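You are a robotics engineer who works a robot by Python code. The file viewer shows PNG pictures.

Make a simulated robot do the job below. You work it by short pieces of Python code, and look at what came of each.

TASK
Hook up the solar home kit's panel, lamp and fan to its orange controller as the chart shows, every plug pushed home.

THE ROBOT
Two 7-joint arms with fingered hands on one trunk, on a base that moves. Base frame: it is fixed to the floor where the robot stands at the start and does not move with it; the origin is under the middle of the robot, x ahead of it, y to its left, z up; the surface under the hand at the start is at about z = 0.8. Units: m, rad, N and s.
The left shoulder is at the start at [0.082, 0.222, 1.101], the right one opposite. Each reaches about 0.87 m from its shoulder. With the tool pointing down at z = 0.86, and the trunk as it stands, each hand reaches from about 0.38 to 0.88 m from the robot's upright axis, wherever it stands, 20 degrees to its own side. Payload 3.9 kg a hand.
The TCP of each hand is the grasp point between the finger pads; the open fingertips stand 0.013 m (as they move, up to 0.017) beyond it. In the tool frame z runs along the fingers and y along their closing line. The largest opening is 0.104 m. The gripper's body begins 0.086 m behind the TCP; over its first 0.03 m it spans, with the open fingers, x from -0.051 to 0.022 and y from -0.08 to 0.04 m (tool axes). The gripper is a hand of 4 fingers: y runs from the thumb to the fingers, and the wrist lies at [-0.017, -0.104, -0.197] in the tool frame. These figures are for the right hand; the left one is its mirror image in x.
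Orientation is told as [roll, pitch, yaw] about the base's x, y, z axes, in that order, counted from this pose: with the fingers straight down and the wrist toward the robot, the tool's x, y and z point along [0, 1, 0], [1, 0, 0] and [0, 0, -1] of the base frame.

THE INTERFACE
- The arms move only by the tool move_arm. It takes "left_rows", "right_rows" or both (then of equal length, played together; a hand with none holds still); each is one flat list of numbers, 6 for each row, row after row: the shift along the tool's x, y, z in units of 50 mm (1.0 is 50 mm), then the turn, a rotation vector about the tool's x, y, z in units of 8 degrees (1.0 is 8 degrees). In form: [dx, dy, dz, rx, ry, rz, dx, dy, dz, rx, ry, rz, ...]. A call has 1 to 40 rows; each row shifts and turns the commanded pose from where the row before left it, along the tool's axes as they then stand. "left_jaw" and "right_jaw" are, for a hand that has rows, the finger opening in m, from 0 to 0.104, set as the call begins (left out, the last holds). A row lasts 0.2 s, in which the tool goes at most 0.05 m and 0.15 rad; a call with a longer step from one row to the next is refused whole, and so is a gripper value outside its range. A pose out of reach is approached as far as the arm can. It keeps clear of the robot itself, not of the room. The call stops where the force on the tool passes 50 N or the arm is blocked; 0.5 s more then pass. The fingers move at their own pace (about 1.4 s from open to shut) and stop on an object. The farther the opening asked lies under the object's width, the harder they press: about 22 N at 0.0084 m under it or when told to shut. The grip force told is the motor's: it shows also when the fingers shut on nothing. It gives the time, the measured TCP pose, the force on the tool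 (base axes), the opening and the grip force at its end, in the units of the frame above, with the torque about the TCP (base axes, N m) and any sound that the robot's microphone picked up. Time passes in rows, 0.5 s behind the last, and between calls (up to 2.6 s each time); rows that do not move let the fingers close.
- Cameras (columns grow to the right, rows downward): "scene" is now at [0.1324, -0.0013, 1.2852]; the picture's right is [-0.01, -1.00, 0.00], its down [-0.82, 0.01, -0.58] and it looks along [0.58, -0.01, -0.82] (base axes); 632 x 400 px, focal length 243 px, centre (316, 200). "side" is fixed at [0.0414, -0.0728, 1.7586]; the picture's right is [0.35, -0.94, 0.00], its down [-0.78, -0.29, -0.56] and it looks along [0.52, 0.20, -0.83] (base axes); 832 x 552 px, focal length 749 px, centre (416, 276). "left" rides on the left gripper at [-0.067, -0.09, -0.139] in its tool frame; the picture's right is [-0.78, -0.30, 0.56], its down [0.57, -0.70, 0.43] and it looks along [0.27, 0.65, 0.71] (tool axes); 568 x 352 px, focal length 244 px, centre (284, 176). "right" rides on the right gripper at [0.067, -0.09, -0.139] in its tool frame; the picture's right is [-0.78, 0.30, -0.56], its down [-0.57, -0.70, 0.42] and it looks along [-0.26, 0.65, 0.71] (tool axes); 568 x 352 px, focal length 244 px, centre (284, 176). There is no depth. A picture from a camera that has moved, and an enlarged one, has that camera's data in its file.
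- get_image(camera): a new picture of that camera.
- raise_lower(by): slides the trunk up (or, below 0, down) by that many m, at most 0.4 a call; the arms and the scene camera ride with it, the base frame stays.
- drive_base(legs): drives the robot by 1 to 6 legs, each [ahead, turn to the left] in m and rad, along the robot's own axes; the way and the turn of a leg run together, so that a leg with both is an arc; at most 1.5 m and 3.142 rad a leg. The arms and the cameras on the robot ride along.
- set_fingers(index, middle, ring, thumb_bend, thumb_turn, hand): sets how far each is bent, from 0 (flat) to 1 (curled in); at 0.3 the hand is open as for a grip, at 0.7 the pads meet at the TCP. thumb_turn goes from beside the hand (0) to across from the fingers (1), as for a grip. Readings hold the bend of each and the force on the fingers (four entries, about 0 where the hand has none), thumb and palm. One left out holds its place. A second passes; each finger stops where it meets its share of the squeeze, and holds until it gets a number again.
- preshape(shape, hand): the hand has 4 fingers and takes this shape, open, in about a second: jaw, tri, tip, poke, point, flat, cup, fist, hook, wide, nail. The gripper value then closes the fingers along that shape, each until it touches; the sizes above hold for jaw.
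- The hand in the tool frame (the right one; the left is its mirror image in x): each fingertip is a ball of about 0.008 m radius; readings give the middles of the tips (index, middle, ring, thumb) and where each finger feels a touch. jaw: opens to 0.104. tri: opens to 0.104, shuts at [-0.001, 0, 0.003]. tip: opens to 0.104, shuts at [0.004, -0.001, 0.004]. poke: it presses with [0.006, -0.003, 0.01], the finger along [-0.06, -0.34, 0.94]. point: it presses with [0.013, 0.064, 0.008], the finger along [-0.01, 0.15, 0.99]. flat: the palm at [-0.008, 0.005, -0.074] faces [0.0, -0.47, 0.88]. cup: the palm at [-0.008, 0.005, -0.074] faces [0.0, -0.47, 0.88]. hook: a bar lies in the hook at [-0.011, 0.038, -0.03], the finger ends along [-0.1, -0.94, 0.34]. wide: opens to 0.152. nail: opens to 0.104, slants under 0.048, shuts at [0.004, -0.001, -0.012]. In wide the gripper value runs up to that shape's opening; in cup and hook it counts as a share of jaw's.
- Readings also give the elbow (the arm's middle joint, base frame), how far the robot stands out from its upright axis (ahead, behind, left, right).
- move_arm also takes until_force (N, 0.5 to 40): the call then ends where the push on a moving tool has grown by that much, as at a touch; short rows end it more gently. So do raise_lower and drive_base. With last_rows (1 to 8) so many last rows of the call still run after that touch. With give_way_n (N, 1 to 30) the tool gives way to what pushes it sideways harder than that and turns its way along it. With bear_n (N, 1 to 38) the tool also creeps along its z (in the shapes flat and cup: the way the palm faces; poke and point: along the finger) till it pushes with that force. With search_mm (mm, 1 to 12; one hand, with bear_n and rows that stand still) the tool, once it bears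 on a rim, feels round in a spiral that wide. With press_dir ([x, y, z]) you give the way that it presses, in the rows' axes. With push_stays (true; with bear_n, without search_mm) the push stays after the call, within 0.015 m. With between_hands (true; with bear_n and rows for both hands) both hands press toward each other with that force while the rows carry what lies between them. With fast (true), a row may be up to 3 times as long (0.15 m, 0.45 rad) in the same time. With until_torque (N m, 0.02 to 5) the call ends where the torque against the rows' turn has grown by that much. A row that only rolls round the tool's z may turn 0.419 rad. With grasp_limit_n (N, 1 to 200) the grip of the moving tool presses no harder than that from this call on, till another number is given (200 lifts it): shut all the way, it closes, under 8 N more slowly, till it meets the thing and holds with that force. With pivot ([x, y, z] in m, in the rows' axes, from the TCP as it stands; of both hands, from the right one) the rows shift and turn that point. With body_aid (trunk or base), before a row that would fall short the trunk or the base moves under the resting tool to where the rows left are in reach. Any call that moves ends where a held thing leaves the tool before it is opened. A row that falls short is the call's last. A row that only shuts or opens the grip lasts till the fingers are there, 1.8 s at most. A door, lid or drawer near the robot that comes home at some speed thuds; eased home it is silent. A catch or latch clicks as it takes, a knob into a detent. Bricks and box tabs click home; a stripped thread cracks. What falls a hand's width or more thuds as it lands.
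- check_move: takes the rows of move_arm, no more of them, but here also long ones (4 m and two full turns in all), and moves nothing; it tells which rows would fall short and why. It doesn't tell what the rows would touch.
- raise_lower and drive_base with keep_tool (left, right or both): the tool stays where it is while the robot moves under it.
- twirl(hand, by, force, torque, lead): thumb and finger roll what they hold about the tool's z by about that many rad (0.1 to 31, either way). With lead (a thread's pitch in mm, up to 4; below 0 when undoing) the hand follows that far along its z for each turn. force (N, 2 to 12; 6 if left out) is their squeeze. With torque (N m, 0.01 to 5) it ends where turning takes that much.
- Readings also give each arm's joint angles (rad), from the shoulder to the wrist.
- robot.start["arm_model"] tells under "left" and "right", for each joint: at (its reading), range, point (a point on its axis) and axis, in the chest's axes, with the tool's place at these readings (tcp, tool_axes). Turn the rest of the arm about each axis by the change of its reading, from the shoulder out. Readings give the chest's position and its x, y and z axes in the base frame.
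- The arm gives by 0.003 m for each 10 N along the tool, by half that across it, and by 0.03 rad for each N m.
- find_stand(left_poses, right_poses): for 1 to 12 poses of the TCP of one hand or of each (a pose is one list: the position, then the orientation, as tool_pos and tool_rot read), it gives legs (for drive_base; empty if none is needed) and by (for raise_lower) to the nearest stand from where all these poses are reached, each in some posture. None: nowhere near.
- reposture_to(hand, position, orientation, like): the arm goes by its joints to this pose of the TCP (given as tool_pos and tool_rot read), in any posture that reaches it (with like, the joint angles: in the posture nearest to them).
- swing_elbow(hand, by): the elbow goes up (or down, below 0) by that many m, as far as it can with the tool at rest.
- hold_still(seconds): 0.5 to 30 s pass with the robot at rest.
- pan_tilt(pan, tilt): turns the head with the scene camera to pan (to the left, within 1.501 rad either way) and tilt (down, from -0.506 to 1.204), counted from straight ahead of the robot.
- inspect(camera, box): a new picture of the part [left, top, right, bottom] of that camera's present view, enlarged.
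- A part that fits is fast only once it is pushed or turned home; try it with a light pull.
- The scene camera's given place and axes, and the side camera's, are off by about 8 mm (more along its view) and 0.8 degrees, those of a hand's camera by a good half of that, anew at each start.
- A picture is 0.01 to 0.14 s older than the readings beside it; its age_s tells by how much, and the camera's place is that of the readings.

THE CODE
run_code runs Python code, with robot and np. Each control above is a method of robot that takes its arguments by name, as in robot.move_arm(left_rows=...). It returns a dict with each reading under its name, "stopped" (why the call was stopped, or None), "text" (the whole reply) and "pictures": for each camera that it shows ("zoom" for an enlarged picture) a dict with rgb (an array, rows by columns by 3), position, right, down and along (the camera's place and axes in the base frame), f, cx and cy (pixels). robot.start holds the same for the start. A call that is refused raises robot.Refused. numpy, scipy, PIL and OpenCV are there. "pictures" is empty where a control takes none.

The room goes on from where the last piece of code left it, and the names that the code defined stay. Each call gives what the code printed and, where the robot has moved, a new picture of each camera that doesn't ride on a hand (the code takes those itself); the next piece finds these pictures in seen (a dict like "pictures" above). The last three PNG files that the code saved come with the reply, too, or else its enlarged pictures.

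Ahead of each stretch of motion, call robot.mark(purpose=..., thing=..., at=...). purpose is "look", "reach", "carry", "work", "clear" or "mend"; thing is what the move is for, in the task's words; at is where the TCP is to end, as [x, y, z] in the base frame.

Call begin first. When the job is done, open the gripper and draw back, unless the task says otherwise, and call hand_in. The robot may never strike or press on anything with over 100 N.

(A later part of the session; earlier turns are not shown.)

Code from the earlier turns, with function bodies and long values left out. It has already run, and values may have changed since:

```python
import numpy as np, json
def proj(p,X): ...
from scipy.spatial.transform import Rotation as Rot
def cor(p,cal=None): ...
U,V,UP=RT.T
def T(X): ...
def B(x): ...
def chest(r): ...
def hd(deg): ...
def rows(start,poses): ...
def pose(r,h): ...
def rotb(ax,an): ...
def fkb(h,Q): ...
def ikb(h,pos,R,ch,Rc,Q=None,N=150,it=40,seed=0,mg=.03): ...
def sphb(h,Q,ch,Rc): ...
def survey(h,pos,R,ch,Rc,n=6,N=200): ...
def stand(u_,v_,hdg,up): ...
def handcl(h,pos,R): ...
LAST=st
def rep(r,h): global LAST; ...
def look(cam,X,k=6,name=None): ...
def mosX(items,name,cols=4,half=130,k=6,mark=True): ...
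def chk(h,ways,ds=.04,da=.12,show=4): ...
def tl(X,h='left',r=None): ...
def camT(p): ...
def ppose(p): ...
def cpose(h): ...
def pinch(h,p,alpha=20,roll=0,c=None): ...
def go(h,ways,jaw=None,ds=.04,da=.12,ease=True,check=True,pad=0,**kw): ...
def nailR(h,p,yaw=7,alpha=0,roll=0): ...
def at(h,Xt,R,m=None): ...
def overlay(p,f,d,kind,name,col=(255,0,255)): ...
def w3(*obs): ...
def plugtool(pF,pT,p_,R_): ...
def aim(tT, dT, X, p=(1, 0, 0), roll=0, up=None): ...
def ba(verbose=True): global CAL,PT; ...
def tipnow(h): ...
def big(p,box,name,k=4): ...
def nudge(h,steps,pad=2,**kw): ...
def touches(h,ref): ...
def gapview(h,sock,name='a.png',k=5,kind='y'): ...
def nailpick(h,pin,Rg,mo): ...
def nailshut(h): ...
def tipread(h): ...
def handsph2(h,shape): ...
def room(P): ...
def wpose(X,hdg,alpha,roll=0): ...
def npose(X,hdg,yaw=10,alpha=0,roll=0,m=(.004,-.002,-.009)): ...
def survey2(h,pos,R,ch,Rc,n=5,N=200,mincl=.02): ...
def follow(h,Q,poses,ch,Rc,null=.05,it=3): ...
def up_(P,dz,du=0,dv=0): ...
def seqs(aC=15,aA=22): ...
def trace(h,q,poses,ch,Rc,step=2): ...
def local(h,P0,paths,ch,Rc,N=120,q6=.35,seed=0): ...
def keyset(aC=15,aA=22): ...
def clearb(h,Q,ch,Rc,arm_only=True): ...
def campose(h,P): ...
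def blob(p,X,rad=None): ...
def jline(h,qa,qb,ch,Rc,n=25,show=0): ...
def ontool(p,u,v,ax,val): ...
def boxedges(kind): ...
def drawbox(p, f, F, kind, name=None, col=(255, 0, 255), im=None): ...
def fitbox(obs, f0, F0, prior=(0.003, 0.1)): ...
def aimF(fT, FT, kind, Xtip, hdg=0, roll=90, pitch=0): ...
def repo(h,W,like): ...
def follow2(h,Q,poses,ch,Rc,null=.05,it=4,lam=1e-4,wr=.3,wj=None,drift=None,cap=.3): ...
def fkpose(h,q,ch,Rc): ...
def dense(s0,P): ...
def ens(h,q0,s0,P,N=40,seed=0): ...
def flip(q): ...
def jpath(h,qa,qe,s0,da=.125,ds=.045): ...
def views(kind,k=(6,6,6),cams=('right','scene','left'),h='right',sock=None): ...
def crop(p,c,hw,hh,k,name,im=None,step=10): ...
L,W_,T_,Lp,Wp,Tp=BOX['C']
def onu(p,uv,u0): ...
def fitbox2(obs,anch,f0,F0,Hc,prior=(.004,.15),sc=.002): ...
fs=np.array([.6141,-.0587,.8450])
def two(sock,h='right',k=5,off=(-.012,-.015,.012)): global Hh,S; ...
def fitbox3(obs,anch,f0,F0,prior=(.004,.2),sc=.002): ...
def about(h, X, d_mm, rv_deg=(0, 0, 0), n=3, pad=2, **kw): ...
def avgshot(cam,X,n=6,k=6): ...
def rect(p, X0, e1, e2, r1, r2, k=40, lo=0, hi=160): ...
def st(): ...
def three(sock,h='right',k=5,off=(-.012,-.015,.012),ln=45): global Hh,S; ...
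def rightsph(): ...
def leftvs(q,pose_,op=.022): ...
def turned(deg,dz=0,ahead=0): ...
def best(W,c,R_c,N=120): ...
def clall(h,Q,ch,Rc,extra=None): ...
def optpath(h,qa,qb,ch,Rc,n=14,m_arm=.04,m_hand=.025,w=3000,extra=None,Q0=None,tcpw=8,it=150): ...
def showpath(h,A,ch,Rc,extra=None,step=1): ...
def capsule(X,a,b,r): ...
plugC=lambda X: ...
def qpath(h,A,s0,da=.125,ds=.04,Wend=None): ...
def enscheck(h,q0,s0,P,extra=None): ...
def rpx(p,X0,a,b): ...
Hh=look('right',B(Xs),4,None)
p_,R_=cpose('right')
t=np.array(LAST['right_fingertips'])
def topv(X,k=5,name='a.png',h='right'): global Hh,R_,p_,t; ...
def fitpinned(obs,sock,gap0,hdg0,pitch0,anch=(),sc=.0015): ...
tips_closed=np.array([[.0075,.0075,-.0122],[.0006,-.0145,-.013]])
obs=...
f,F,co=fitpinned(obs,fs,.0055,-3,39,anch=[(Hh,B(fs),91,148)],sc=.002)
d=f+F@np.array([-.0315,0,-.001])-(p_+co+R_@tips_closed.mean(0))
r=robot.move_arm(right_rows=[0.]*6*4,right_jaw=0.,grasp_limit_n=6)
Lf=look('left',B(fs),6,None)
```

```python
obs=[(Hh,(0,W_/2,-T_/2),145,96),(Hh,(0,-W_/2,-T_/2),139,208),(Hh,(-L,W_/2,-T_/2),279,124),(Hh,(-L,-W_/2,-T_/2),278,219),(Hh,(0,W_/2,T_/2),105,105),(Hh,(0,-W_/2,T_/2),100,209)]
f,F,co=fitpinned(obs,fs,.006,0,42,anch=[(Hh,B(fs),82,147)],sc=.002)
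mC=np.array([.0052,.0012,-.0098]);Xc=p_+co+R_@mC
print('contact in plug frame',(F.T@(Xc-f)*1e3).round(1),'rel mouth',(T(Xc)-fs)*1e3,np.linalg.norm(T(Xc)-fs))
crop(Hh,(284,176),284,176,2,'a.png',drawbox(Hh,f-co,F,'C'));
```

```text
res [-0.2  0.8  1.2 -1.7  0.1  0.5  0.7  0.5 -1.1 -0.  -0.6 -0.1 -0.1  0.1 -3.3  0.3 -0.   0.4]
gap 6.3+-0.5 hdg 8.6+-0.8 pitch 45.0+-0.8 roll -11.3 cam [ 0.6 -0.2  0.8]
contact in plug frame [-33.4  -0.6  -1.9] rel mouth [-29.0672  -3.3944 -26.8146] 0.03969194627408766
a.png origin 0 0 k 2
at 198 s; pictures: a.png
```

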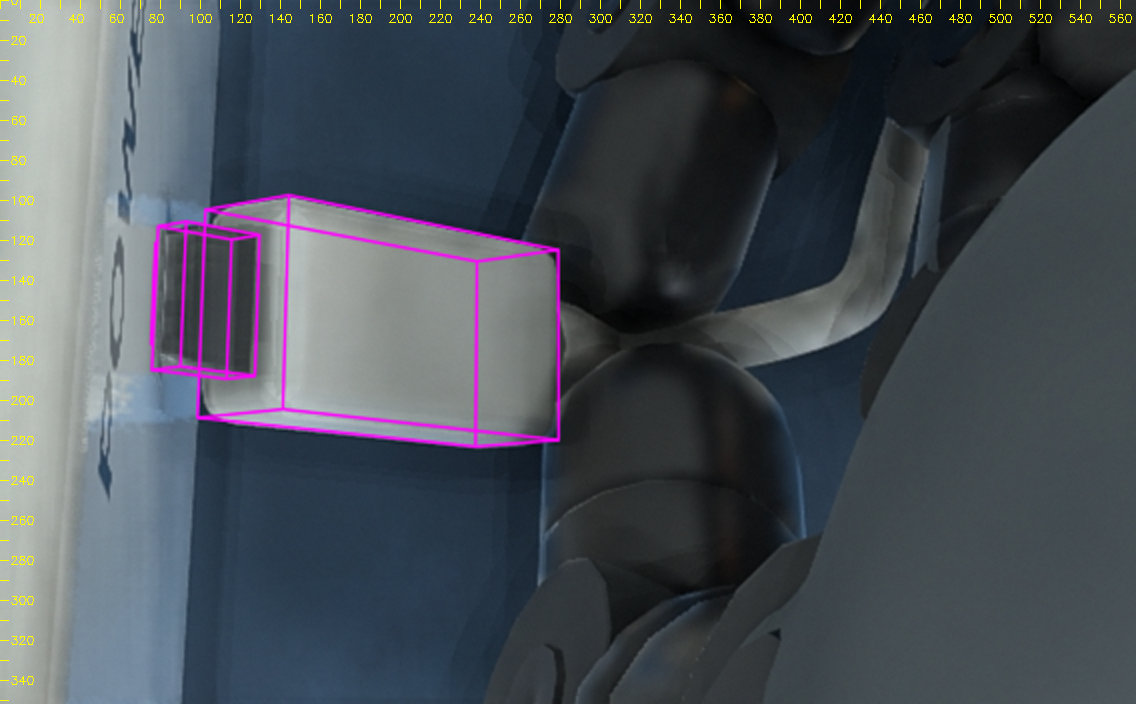

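```python
def arc(c0,pitch1,rad1,v1,R1,n=6,m=None):
    # pinch point from c0 (table, rel. mouth) to the given pitch, radius and side offset
    p_,R_=cpose('right');m=mC if m is None else m;X0=p_+R_@m;r0=np.hypot(c0[0],c0[2]);a0=np.arctan2(-c0[2],-c0[0]);rv=Rot.from_matrix(R1@R_.T).as_rotvec();P=[]
    for s in np.linspace(0,1,n+1)[1:]:
        a=a0+(np.radians(pitch1)-a0)*s;rr=r0+(rad1-r0)*min(1,1.5*s);c=np.array([-rr*np.cos(a),c0[1]+(v1-c0[1])*s,-rr*np.sin(a)]);Rs=Rot.from_rotvec(rv*s).as_matrix()@R_
        P.append((X0+B(c-c0)-Rs@m,Rs))
    Qq,err,cl,who,mg,spd,H=follow('right',np.array([LAST['right_joint angles']]),P,*chest(LAST));print('arm',cl.round(3),who,'hand',min([handcl('right',*w)[0] for w in P],key=lambda x:x[1]));assert cl[0]>.008
    return rows((p_,R_),P),P
c0=T(Xc)-fs;rw,P=arc(c0,21,.0375,-.0015,nailR('right',hd(0),22,25,7),n=6)
robot.mark(purpose='mend',thing="fan's white plug",at=[float(x) for x in P[-1][0]])
r=robot.move_arm(right_rows=rw+[0.]*18,until_force=4);rep(r,'right')
topv(fs+[-.025,0,-.006])
Lf=look('left',B(fs),6,None);crop(Lf,(470,230),98,80,5,'b.png');
```

```text
arm [0.011] ['bulb@0'] hand ('table', 0.012)
t 199.8 stop: None | T [ 0.5779 -0.0566  0.819 ] rot [0.368, 0.275, -1.646] F [-2.9  0.2 -1.7] M [0.04, 0.0, -0.04] open 0.0 grip 5.2
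  q [0.361, 1.237, -1.187, 1.824, -2.276, 1.403, 0.661] elb [ 0.576 -0.229  1.244] chest z 1.3479 clear (0.014, 'bulb', 18)
  tips [[0.0078, 0.0091, -0.011], [-0.0111, -0.0033, -0.0534], [-0.0298, -0.0051, -0.0622], [-0.0012, -0.0064, -0.0129]] ff [4.1, 0.0, 0.1, 0.0, 2.8, 0.0] bend [0.75, 0.99, 1.0, 0.57, 1.0]
   ["right joints allow a turn about the tool's z of: [3.491, -1.92]"]
a.png origin 0 0 k 2
index [-38.3  -9.8 -15.9] thumb [-41.4   7.7 -13.1]
mean F [-2.58 -0.28 -1.46] ['right_touch: [[0.0059, 0.0038, -0.0072], -, -, [0.0031, -0.0007, -0.009]]']
b.png origin 372 150 k 5
at 200 s; pictures: scene, side, a.png, b.png
```

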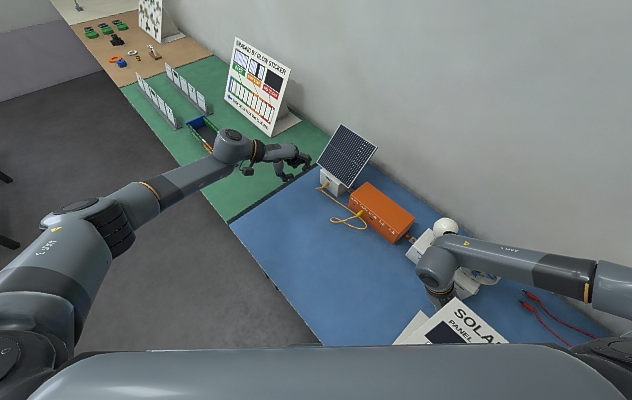

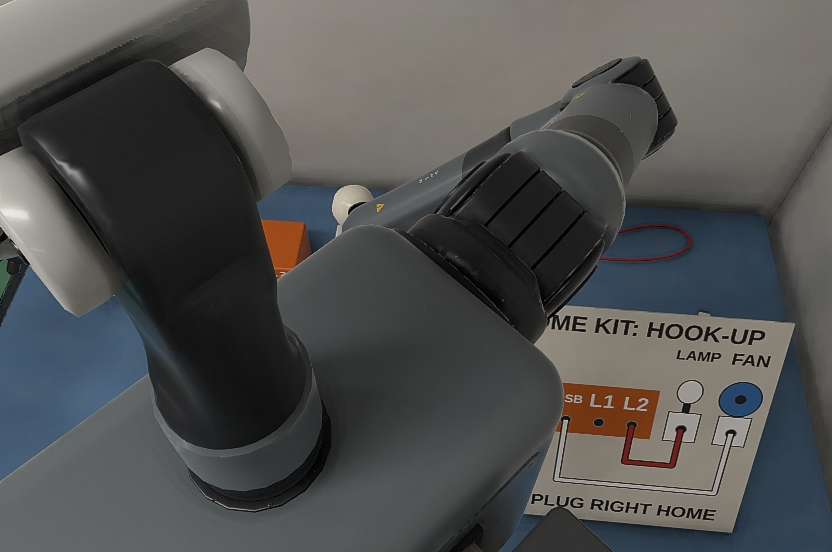

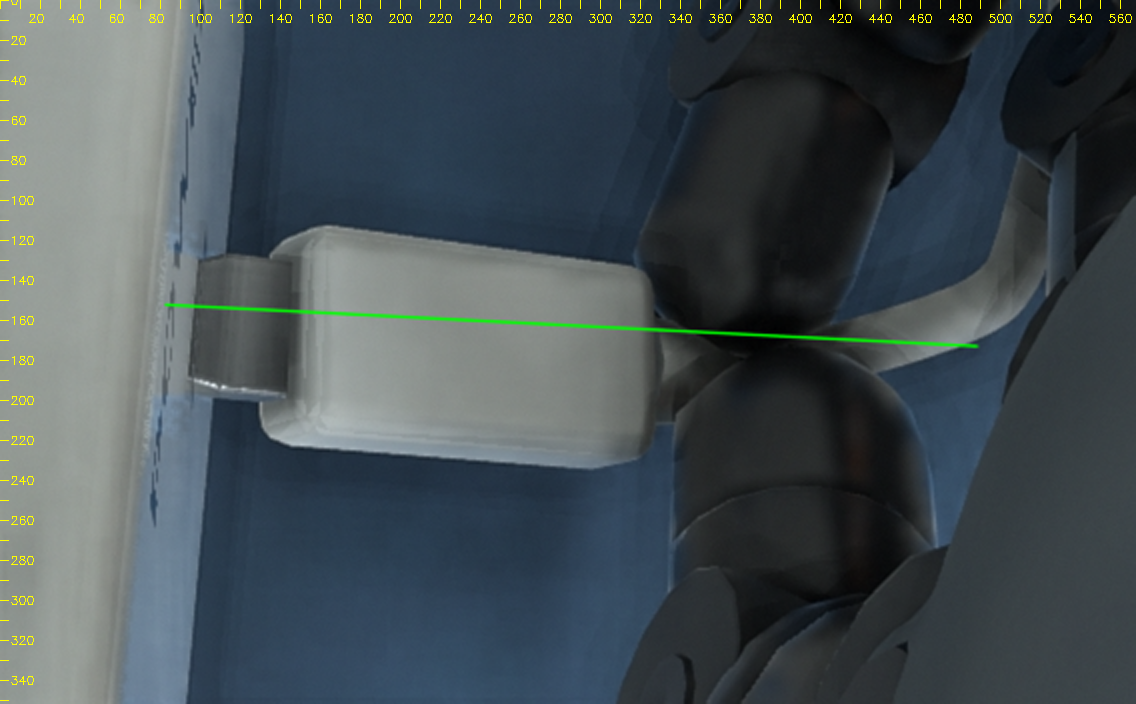

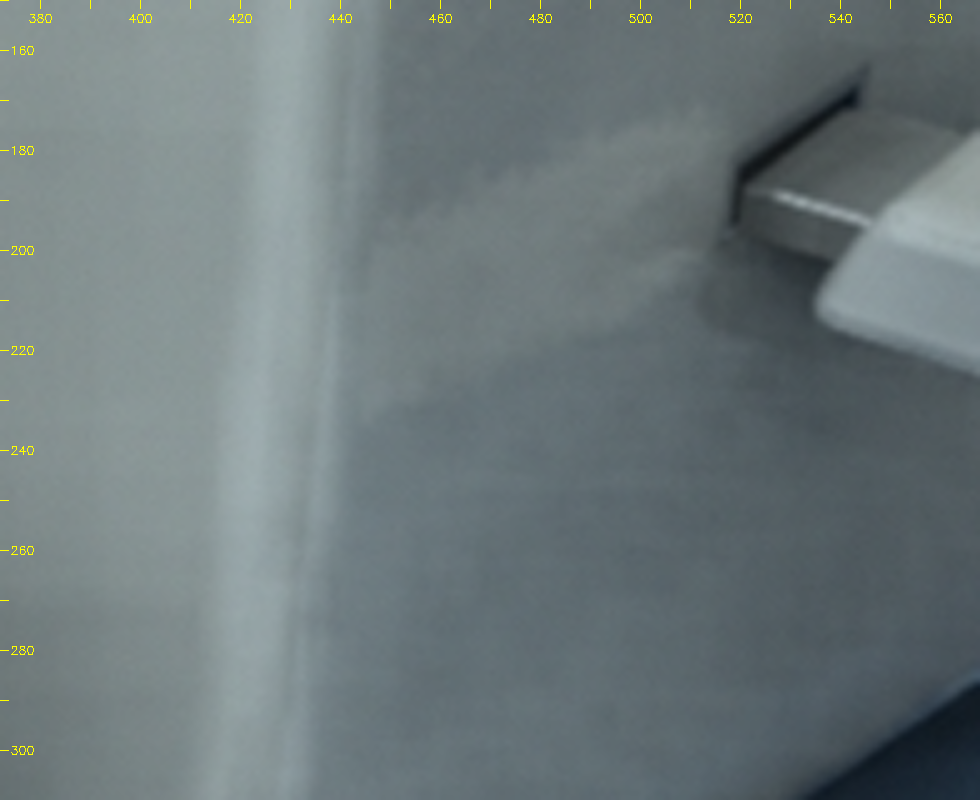

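```python
obs=[(Hh,(0,W_/2,-T_/2),161,111),(Hh,(0,-W_/2,-T_/2),155,216),(Hh,(-L,W_/2,-T_/2),328,134),(Hh,(-L,-W_/2,-T_/2),325,230),(Hh,(0,W_/2,T_/2),136,123),(Hh,(0,-W_/2,T_/2),128,221),(Hh,(-L,-W_/2,T_/2),299,235)]
f,F,co=fitpinned(obs,fs,.006,3,25,anch=[(Hh,B(fs),97,159)],sc=.002)
mC=np.array([.0045,.0015,-.0081]);Xc=p_+co+R_@mC
print('contact in plug frame',(F.T@(Xc-f)*1e3).round(1),'rel mouth',(T(Xc)-fs)*1e3,np.linalg.norm(T(Xc)-fs))
for c in (t[0],t[3]): print('ball in plug frame',(F.T@(p_+co+R_@np.array(c)-f)*1e3).round(1))
crop(Hh,(284,176),284,176,2,'a.png',drawbox(Hh,f-co,F,'C'));
```

```text
res [-0.3  0.3  0.2 -0.9  0.1  0.7  1.3 -0.1 -0.9 -0.6  0.4 -0.1 -0.8  0.2 -0.3  0.7 -1.5  0.9 -0.1  0.7]
gap 6.4+-0.4 hdg 3.6+-0.5 pitch 26.1+-1.0 roll -5.2 cam [ 1.7 -0.7  1.4]
contact in plug frame [-32.7  -0.2  -1.1] rel mouth [-35.5926  -1.953  -16.195 ] 0.03915255691710686
ball in plug frame [-33.3   8.5  -2.6]
ball in plug frame [-34.   -8.8  -7.6]
a.png origin 0 0 k 2
at 200 s; pictures: a.png
```

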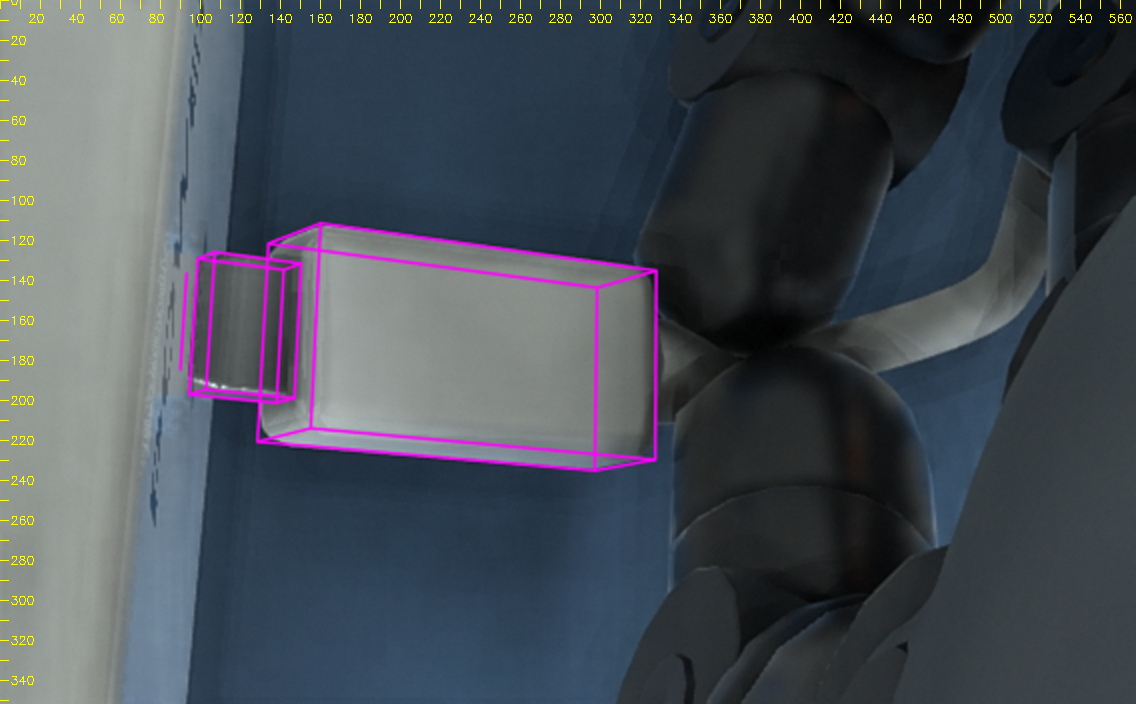

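```python
c0=T(Xc)-fs;rw,P=arc(c0,0,.0383,.0002,nailR('right',hd(0),27,25,7),n=7)
r=robot.move_arm(right_rows=rw+[0.]*18,until_force=4,right_jaw=0.,grasp_limit_n=7);rep(r,'right')
topv(fs+[-.025,0,0])
Lf=look('left',B(fs),6,None);crop(Lf,(470,230),98,80,5,'b.png');
```

```text
arm [0.015] ['bulb@0'] hand ('fan', 0.023)
t 202.0 stop: None | T [ 0.5769 -0.0529  0.8378] rot [0.343, 0.3, -1.736] F [-3.  -0.3 -1.2] M [0.02, 0.09, -0.05] open 0.0 grip 7.1
  q [0.354, 1.279, -1.147, 1.868, -2.208, 1.4, 0.709] elb [ 0.582 -0.235  1.253] chest z 1.3479 clear (0.021, 'bulb', 18)
  tips [[0.0078, 0.0091, -0.011], [-0.0112, -0.0018, -0.057], [-0.0298, -0.0036, -0.0641], [-0.0012, -0.0064, -0.0129]] ff [9.4, 0.0, 0.0, 0.0, 9.0, 0.0] bend [0.75, 1.0, 1.0, 0.57, 1.0]
   ["right joints allow a turn about the tool's z of: [3.491, -2.094]"]
a.png origin 0 0 k 2
index [-40.5  -7.1   0.3] thumb [-42.2  10.5   3.7]
mean F [-3.06 -0.41 -1.49] ['right_touch: [[0.0071, 0.0041, -0.0062], -, -, [0.0026, -0.0004, -0.0068]]']
b.png origin 372 150 k 5
at 202 s; pictures: scene, side, a.png, b.png
```

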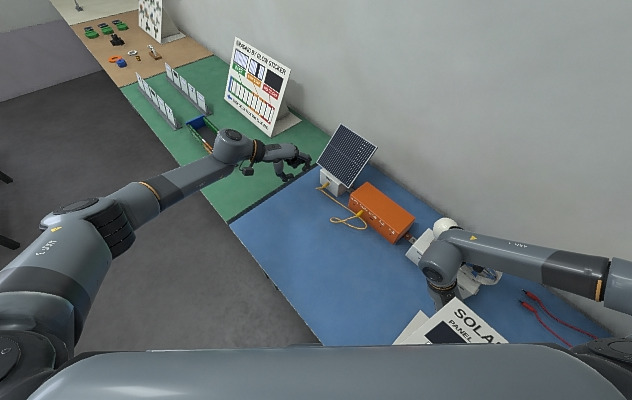

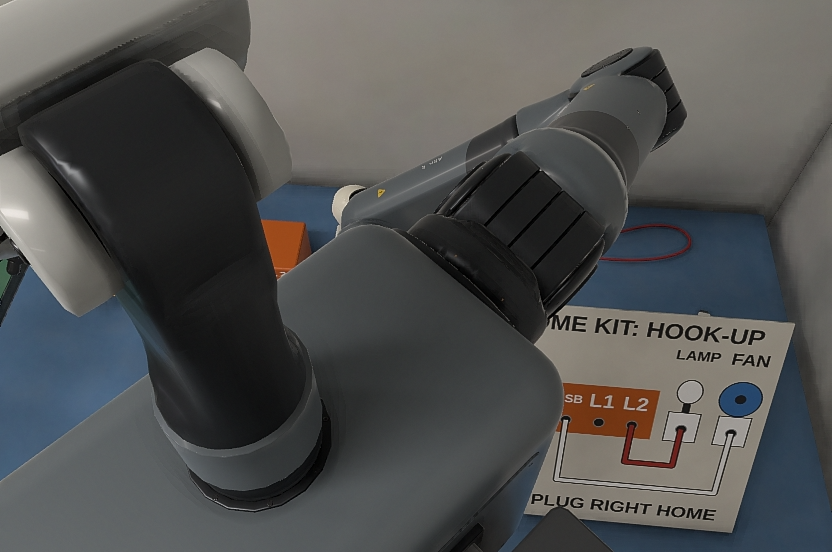

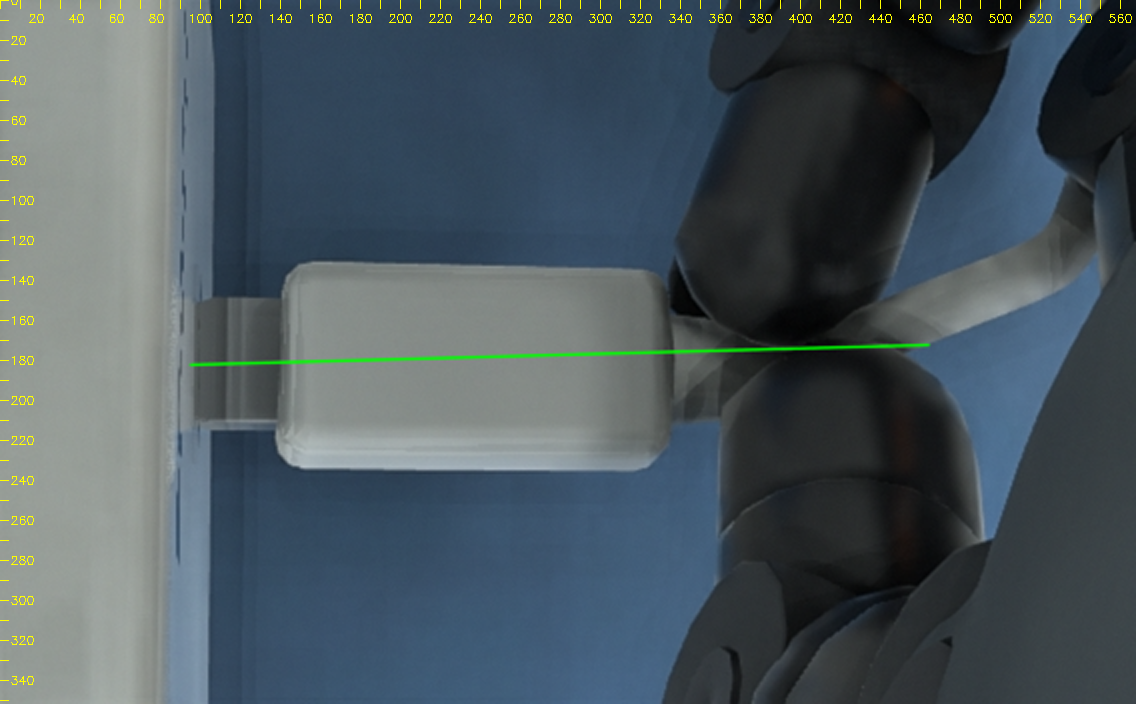

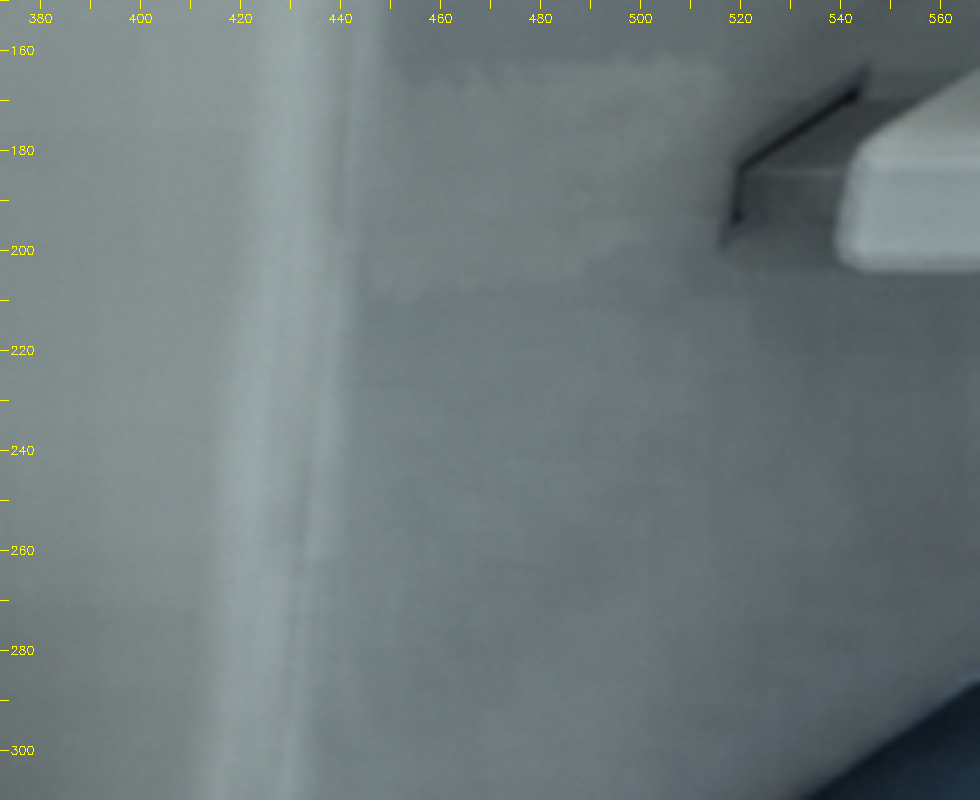

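```python
obs=[(Hh,(0,W_/2,-T_/2),143,130),(Hh,(0,-W_/2,-T_/2),139,217),(Hh,(-L,W_/2,-T_/2),335,134),(Hh,(-L,-W_/2,-T_/2),338,218),(Hh,(0,-W_/2,T_/2),138,235),(Hh,(-L,-W_/2,T_/2),329,236)]
f,F,co=fitpinned(obs,fs,.0055,-2,3,anch=[(Hh,B(fs),97,181)],sc=.002)
mC=np.array([.0048,.0018,-.0065]);Xc=p_+co+R_@mC
print('contact in plug frame',(F.T@(Xc-f)*1e3).round(1),'rel mouth',(T(Xc)-fs)*1e3)
for c in (t[0],t[3]): print('ball in plug frame',(F.T@(p_+co+R_@np.array(c)-f)*1e3).round(1))
q=cor(Lf)
for pt in(0,4,8):
    a=proj(q,B(fs+[-.005,.006,-.003]));b=proj(q,B(fs+[-.015,.006,-.003-.01*np.tan(np.radians(pt))]));print(pt,np.degrees(np.arctan2(*(b-a)[::-1])).round(1))
crop(Hh,(284,176),284,176,2,'a.png',drawbox(Hh,f-co,F,'C'));
```

```text
res [ 0.6 -1.7  0.5  1.2 -0.9 -1.8 -1.   1.4  1.   0.4 -0.2  0.5 -0.  -0.1  2.1  0.2  0.  -0.4]
gap 5.8+-0.4 hdg -2.4+-0.6 pitch -0.4+-1.9 roll 7.1 cam [ 0.3 -0.  -0.9]
contact in plug frame [-31.9   0.9   3.6] rel mouth [-37.6877   1.1348  -3.4463]
ball in plug frame [-34.    8.9  -0.2]
ball in plug frame [-36.5  -8.9  -1.4]
0 -2.0
4 1.0
8 4.1
a.png origin 0 0 k 2
at 202 s; pictures: a.png
```

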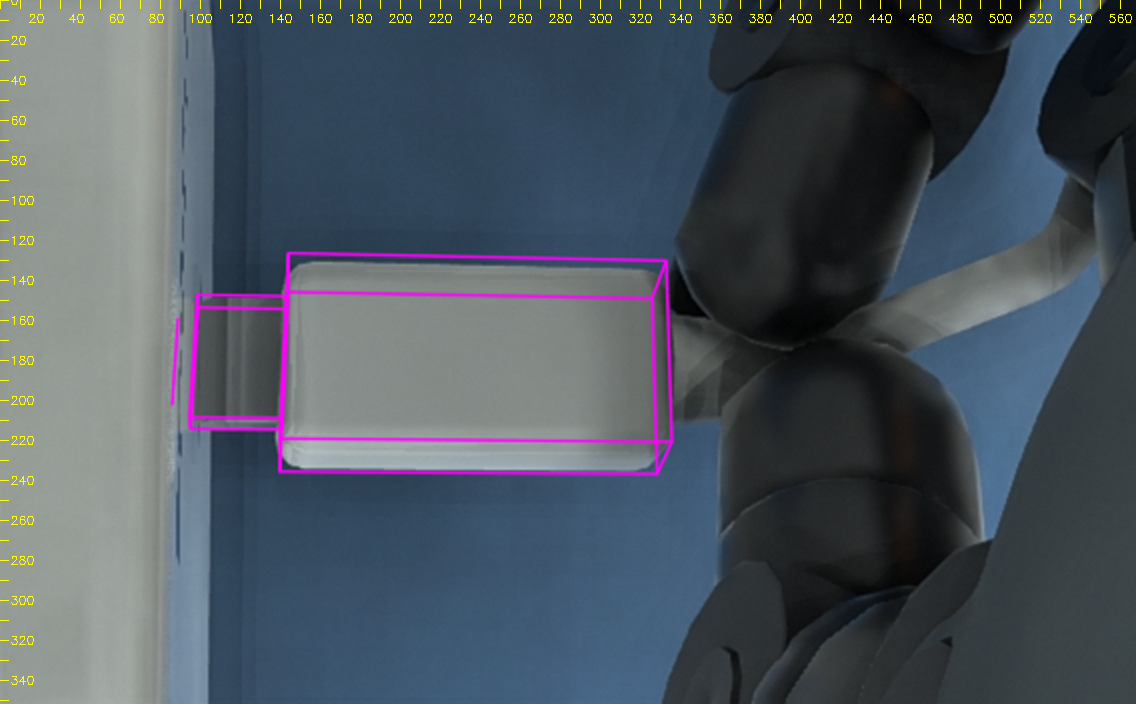

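```python
X=p_+R_@mC;P=[]
for s,d in[(.33,0),(.66,.5),(1,1.5),(1,3),(1,4.5),(1,6)]:
    Q=Rot.from_rotvec(B(np.radians([0,0,-5]))*s).as_matrix();P.append((X+B([d*1e-3,-.001*s,.0008*s])+Q@(p_-X),Q@R_))
print(handcl('right',P[-1][0]+U*.006,P[-1][1]))
robot.mark(purpose='work',thing="fan's white plug",at=[float(x) for x in p_+U*.006])
r=robot.move_arm(right_rows=rows((p_,R_),P)+[0.]*18,right_jaw=0.,grasp_limit_n=12);rep(r,'right')
topv(fs+[-.025,0,0])
Lf=look('left',B(fs),6,None);crop(Lf,(470,230),98,80,5,'b.png');
```

```text
[('fan', 0.007), ('ring', 0.025), ('lamp', 0.028)]
t 203.9 stop: None | T [ 0.5802 -0.0531  0.8379] rot [0.338, 0.304, -1.823] F [-9.3 -0.7 -1.7] M [0.0, -0.02, -0.08] open 0.0 grip 11.7
  q [0.347, 1.285, -1.124, 1.845, -2.159, 1.393, 0.744] elb [ 0.58  -0.235  1.256] chest z 1.3468 clear (0.015, 'bulb', 18)
  tips [[0.0074, 0.0086, -0.012], [-0.0112, -0.0018, -0.057], [-0.0304, -0.0048, -0.0639], [-0.002, -0.0043, -0.0131]] ff [17.7, 0.0, 0.1, 0.0, 10.9, 0.0] bend [0.75, 1.0, 1.0, 0.58, 1.0]
   ["right joints allow a turn about the tool's z of: [3.316, -2.094]"]
a.png origin 0 0 k 2
index [-40.1  -6.6   3.8] thumb [-41.5   9.3   5.7]
mean F [-9.06 -0.35 -1.39] ['right_touch: [[0.0071, 0.0037, -0.0056], -, -, [0.002, -0.0002, -0.0055]]']
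b.png origin 372 150 k 5
at 204 s; pictures: scene, side, a.png, b.png
```

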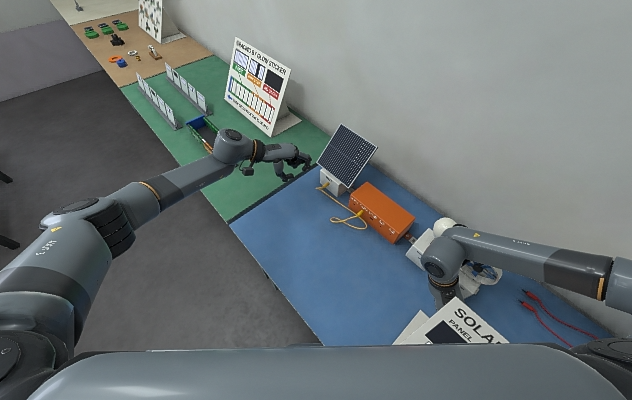

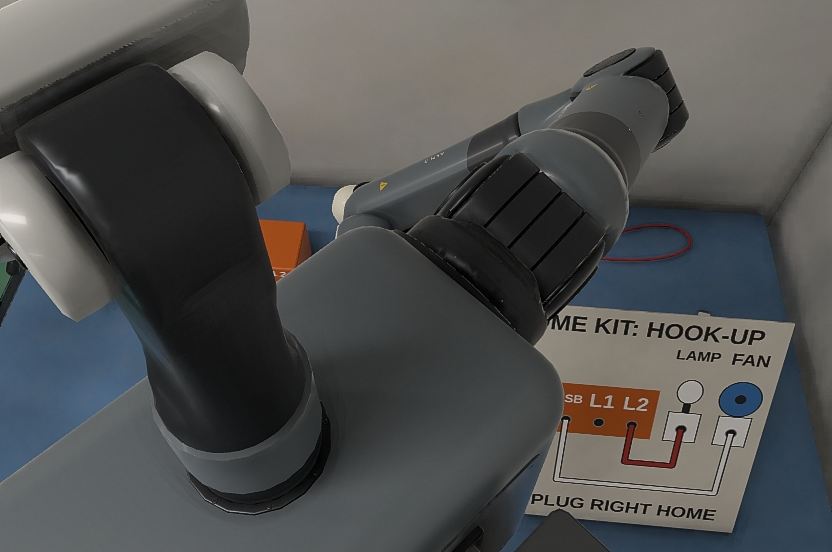

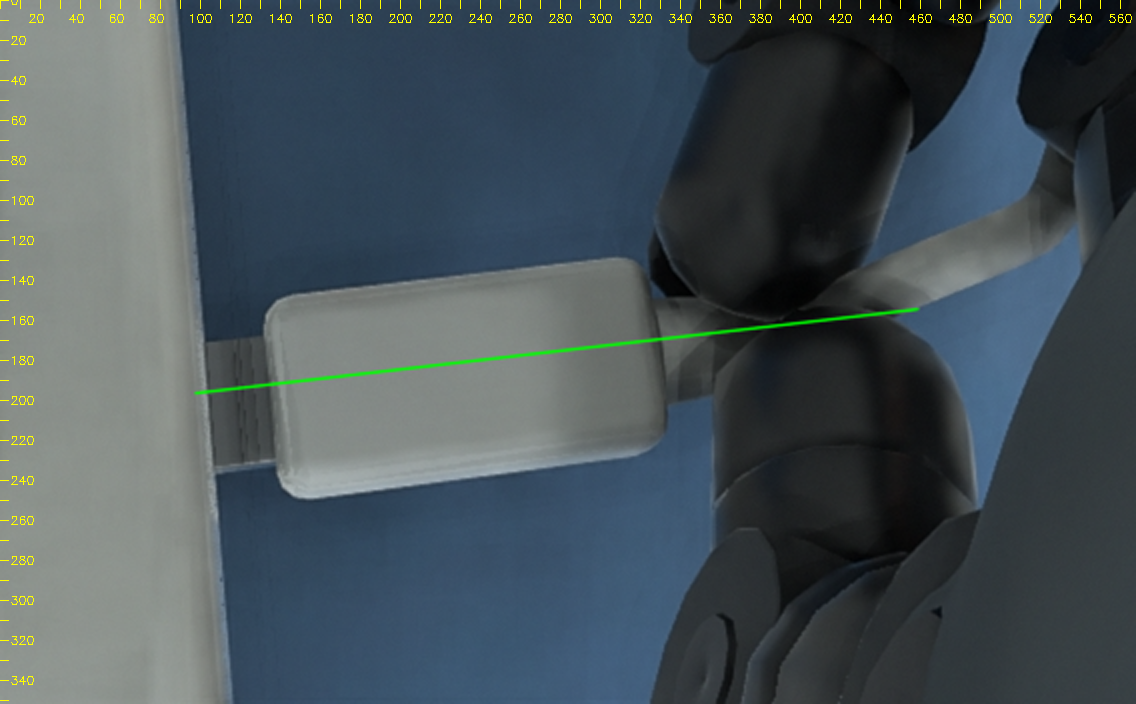

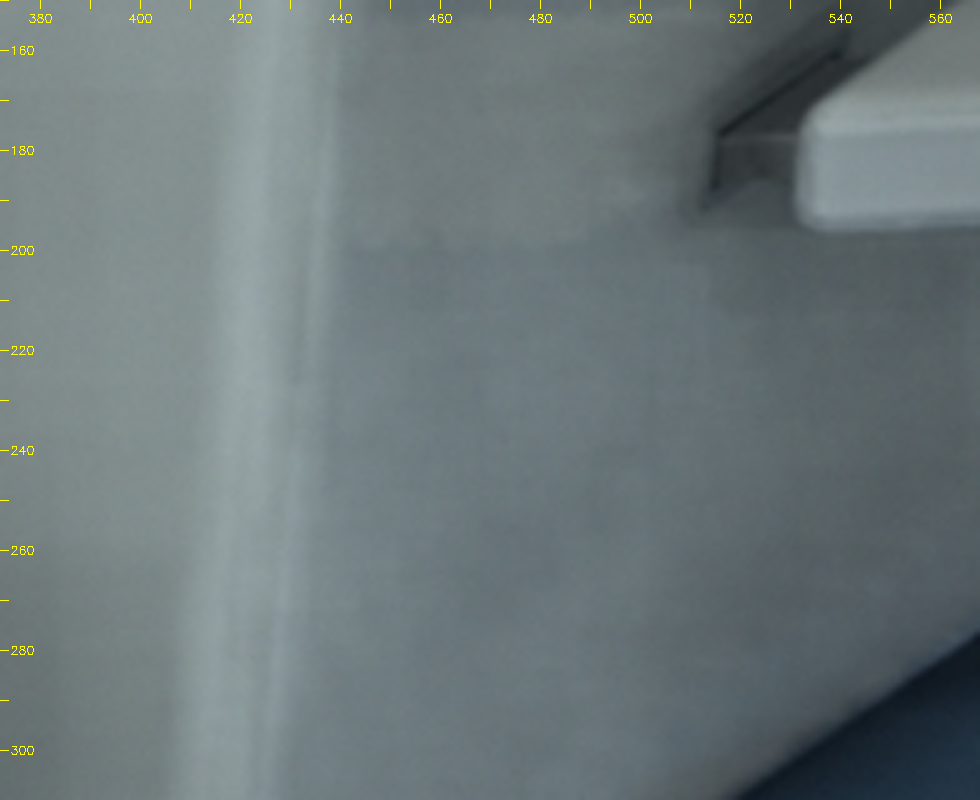

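```python
r=nudge('right',[(1.5,0,0),(3,0,0),(4.5,0,0),(6,0,0),(7.5,0,0),(9,0,0)],pad=2,until_force=12)
topv(fs+[-.025,0,0])
Lf=look('left',B(fs),6,None);crop(Lf,(470,230),98,80,5,'b.png');
```

```text
t 205.7 stop: None | T [ 0.5826 -0.0549  0.8387] rot [0.335, 0.303, -1.827] F [-16.8   0.6  -1.3] M [0.0, -0.06, -0.1] open 0.0 grip 11.9
  q [0.349, 1.288, -1.122, 1.829, -2.149, 1.386, 0.726] elb [ 0.582 -0.235  1.259] chest z 1.3467 clear (0.013, 'fan', 48)
  tips [[0.0074, 0.0086, -0.012], [-0.0112, -0.0018, -0.057], [-0.0304, -0.0048, -0.0639], [-0.0019, -0.0039, -0.0139]] ff [26.0, 0.1, 0.0, 0.1, 10.2, 0.1] bend [0.75, 1.0, 1.0, 0.58, 1.0]
   ["right joints allow a turn about the tool's z of: [3.316, -2.094]", 'heard: snap']
  moved mm [ 3.7 -1.4  0.6]
a.png origin 0 0 k 2
index [-36.4  -7.9   4.3] thumb [-38.3   7.5   6.8]
mean F [-16.66   0.29  -1.64] ['right_touch: [[0.0081, 0.0043, -0.0058], -, -, [0.0019, 0.0006, -0.007]]']
b.png origin 372 150 k 5
at 206 s; pictures: scene, side, a.png, b.png
```

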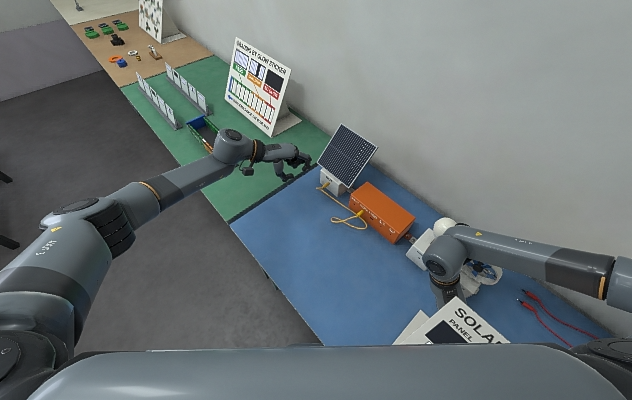

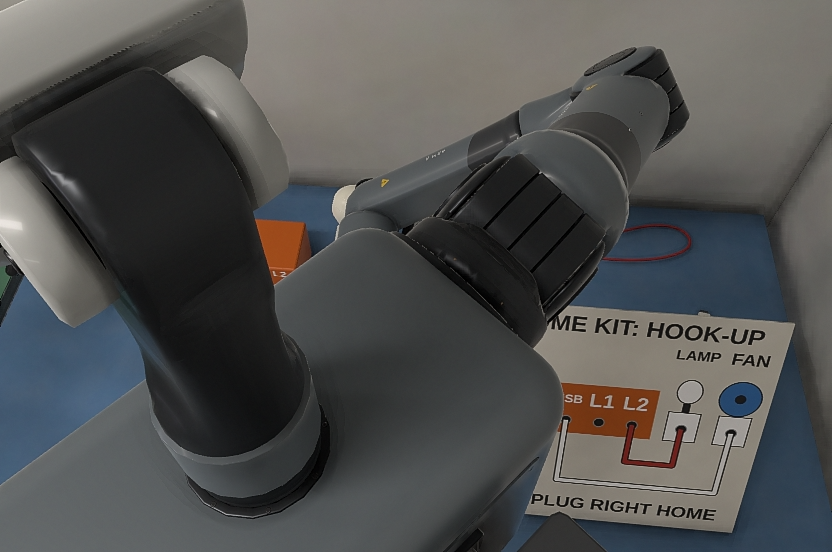

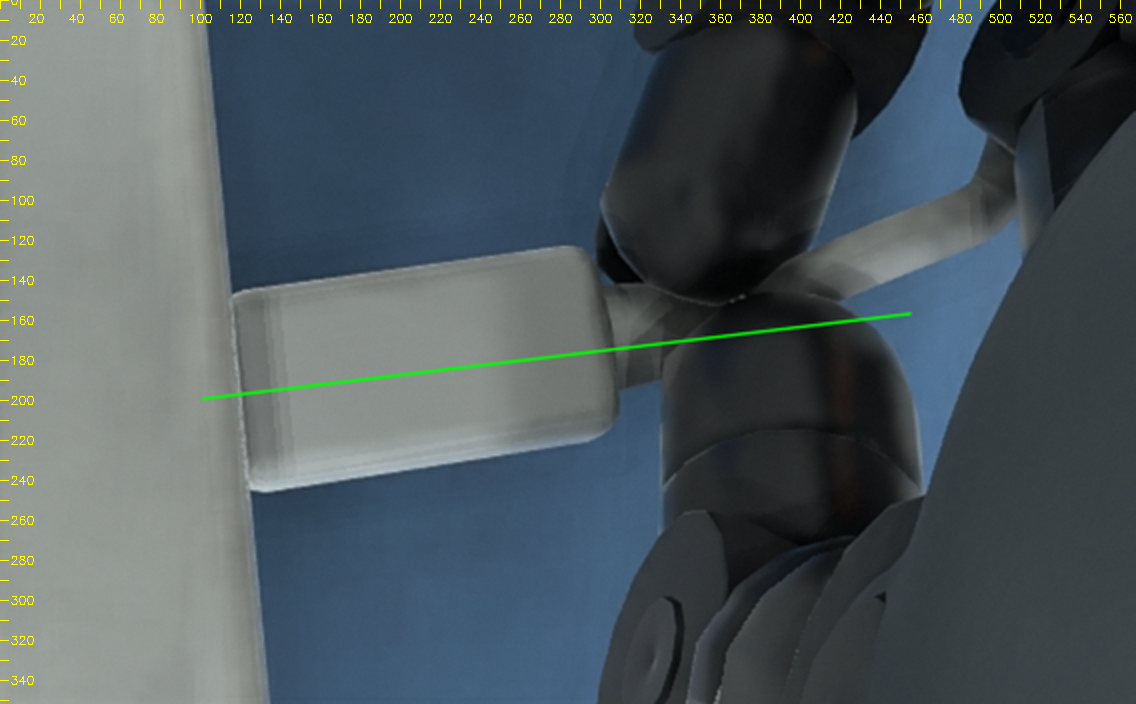

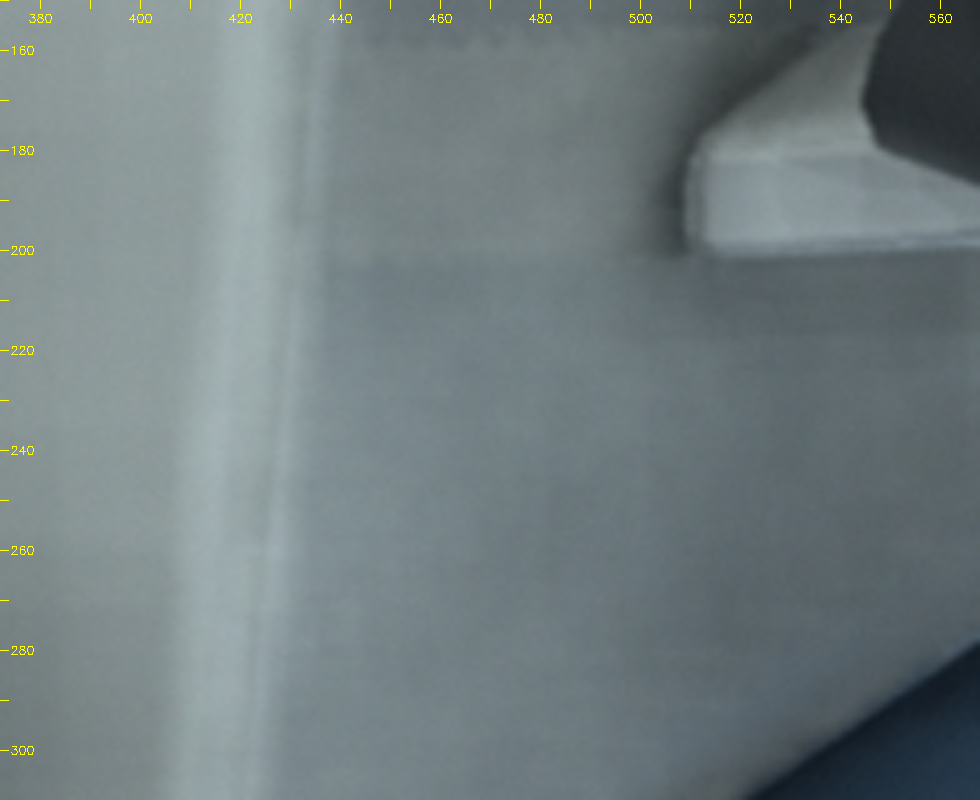

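```python
r=nudge('right',[(-3,0,0),(-6,0,0),(-9,0,0),(-11.5,0,0),(-13.5,0,0)],pad=3)
topv(fs+[-.025,0,0])
Lf=look('left',B(fs),6,None);crop(Lf,(470,230),98,80,5,'b.png');
```

```text
t 207.4 stop: None | T [ 0.5822 -0.053   0.8378] rot [0.342, 0.306, -1.819] F [ 3.8 -1.4 -1.3] M [-0.03, 0.04, -0.01] open 0.0 grip 12.3
  q [0.347, 1.283, -1.122, 1.845, -2.166, 1.395, 0.745] elb [ 0.582 -0.236  1.253] chest z 1.3478 clear (0.014, 'bulb', 18)
  tips [[0.008, 0.0081, -0.0113], [-0.0112, -0.0018, -0.057], [-0.0304, -0.0048, -0.0639], [-0.0019, -0.0052, -0.0136]] ff [11.5, 0.0, 0.0, 0.1, 11.7, 0.0] bend [0.75, 1.0, 1.0, 0.58, 1.0]
   ["right joints allow a turn about the tool's z of: [3.316, -2.094]"]
  moved mm [-0.3  0.  -0.6]
a.png origin 0 0 k 2
index [-35.8  -7.8   3.4] thumb [-38.    8.6   6.3]
mean F [ 3.84 -0.98 -1.81] ['right_touch: [[0.004, 0.0049, -0.0069], -, -, [0.0019, 0.0001, -0.0052]]']
b.png origin 372 150 k 5
at 207 s; pictures: scene, side, a.png, b.png
```

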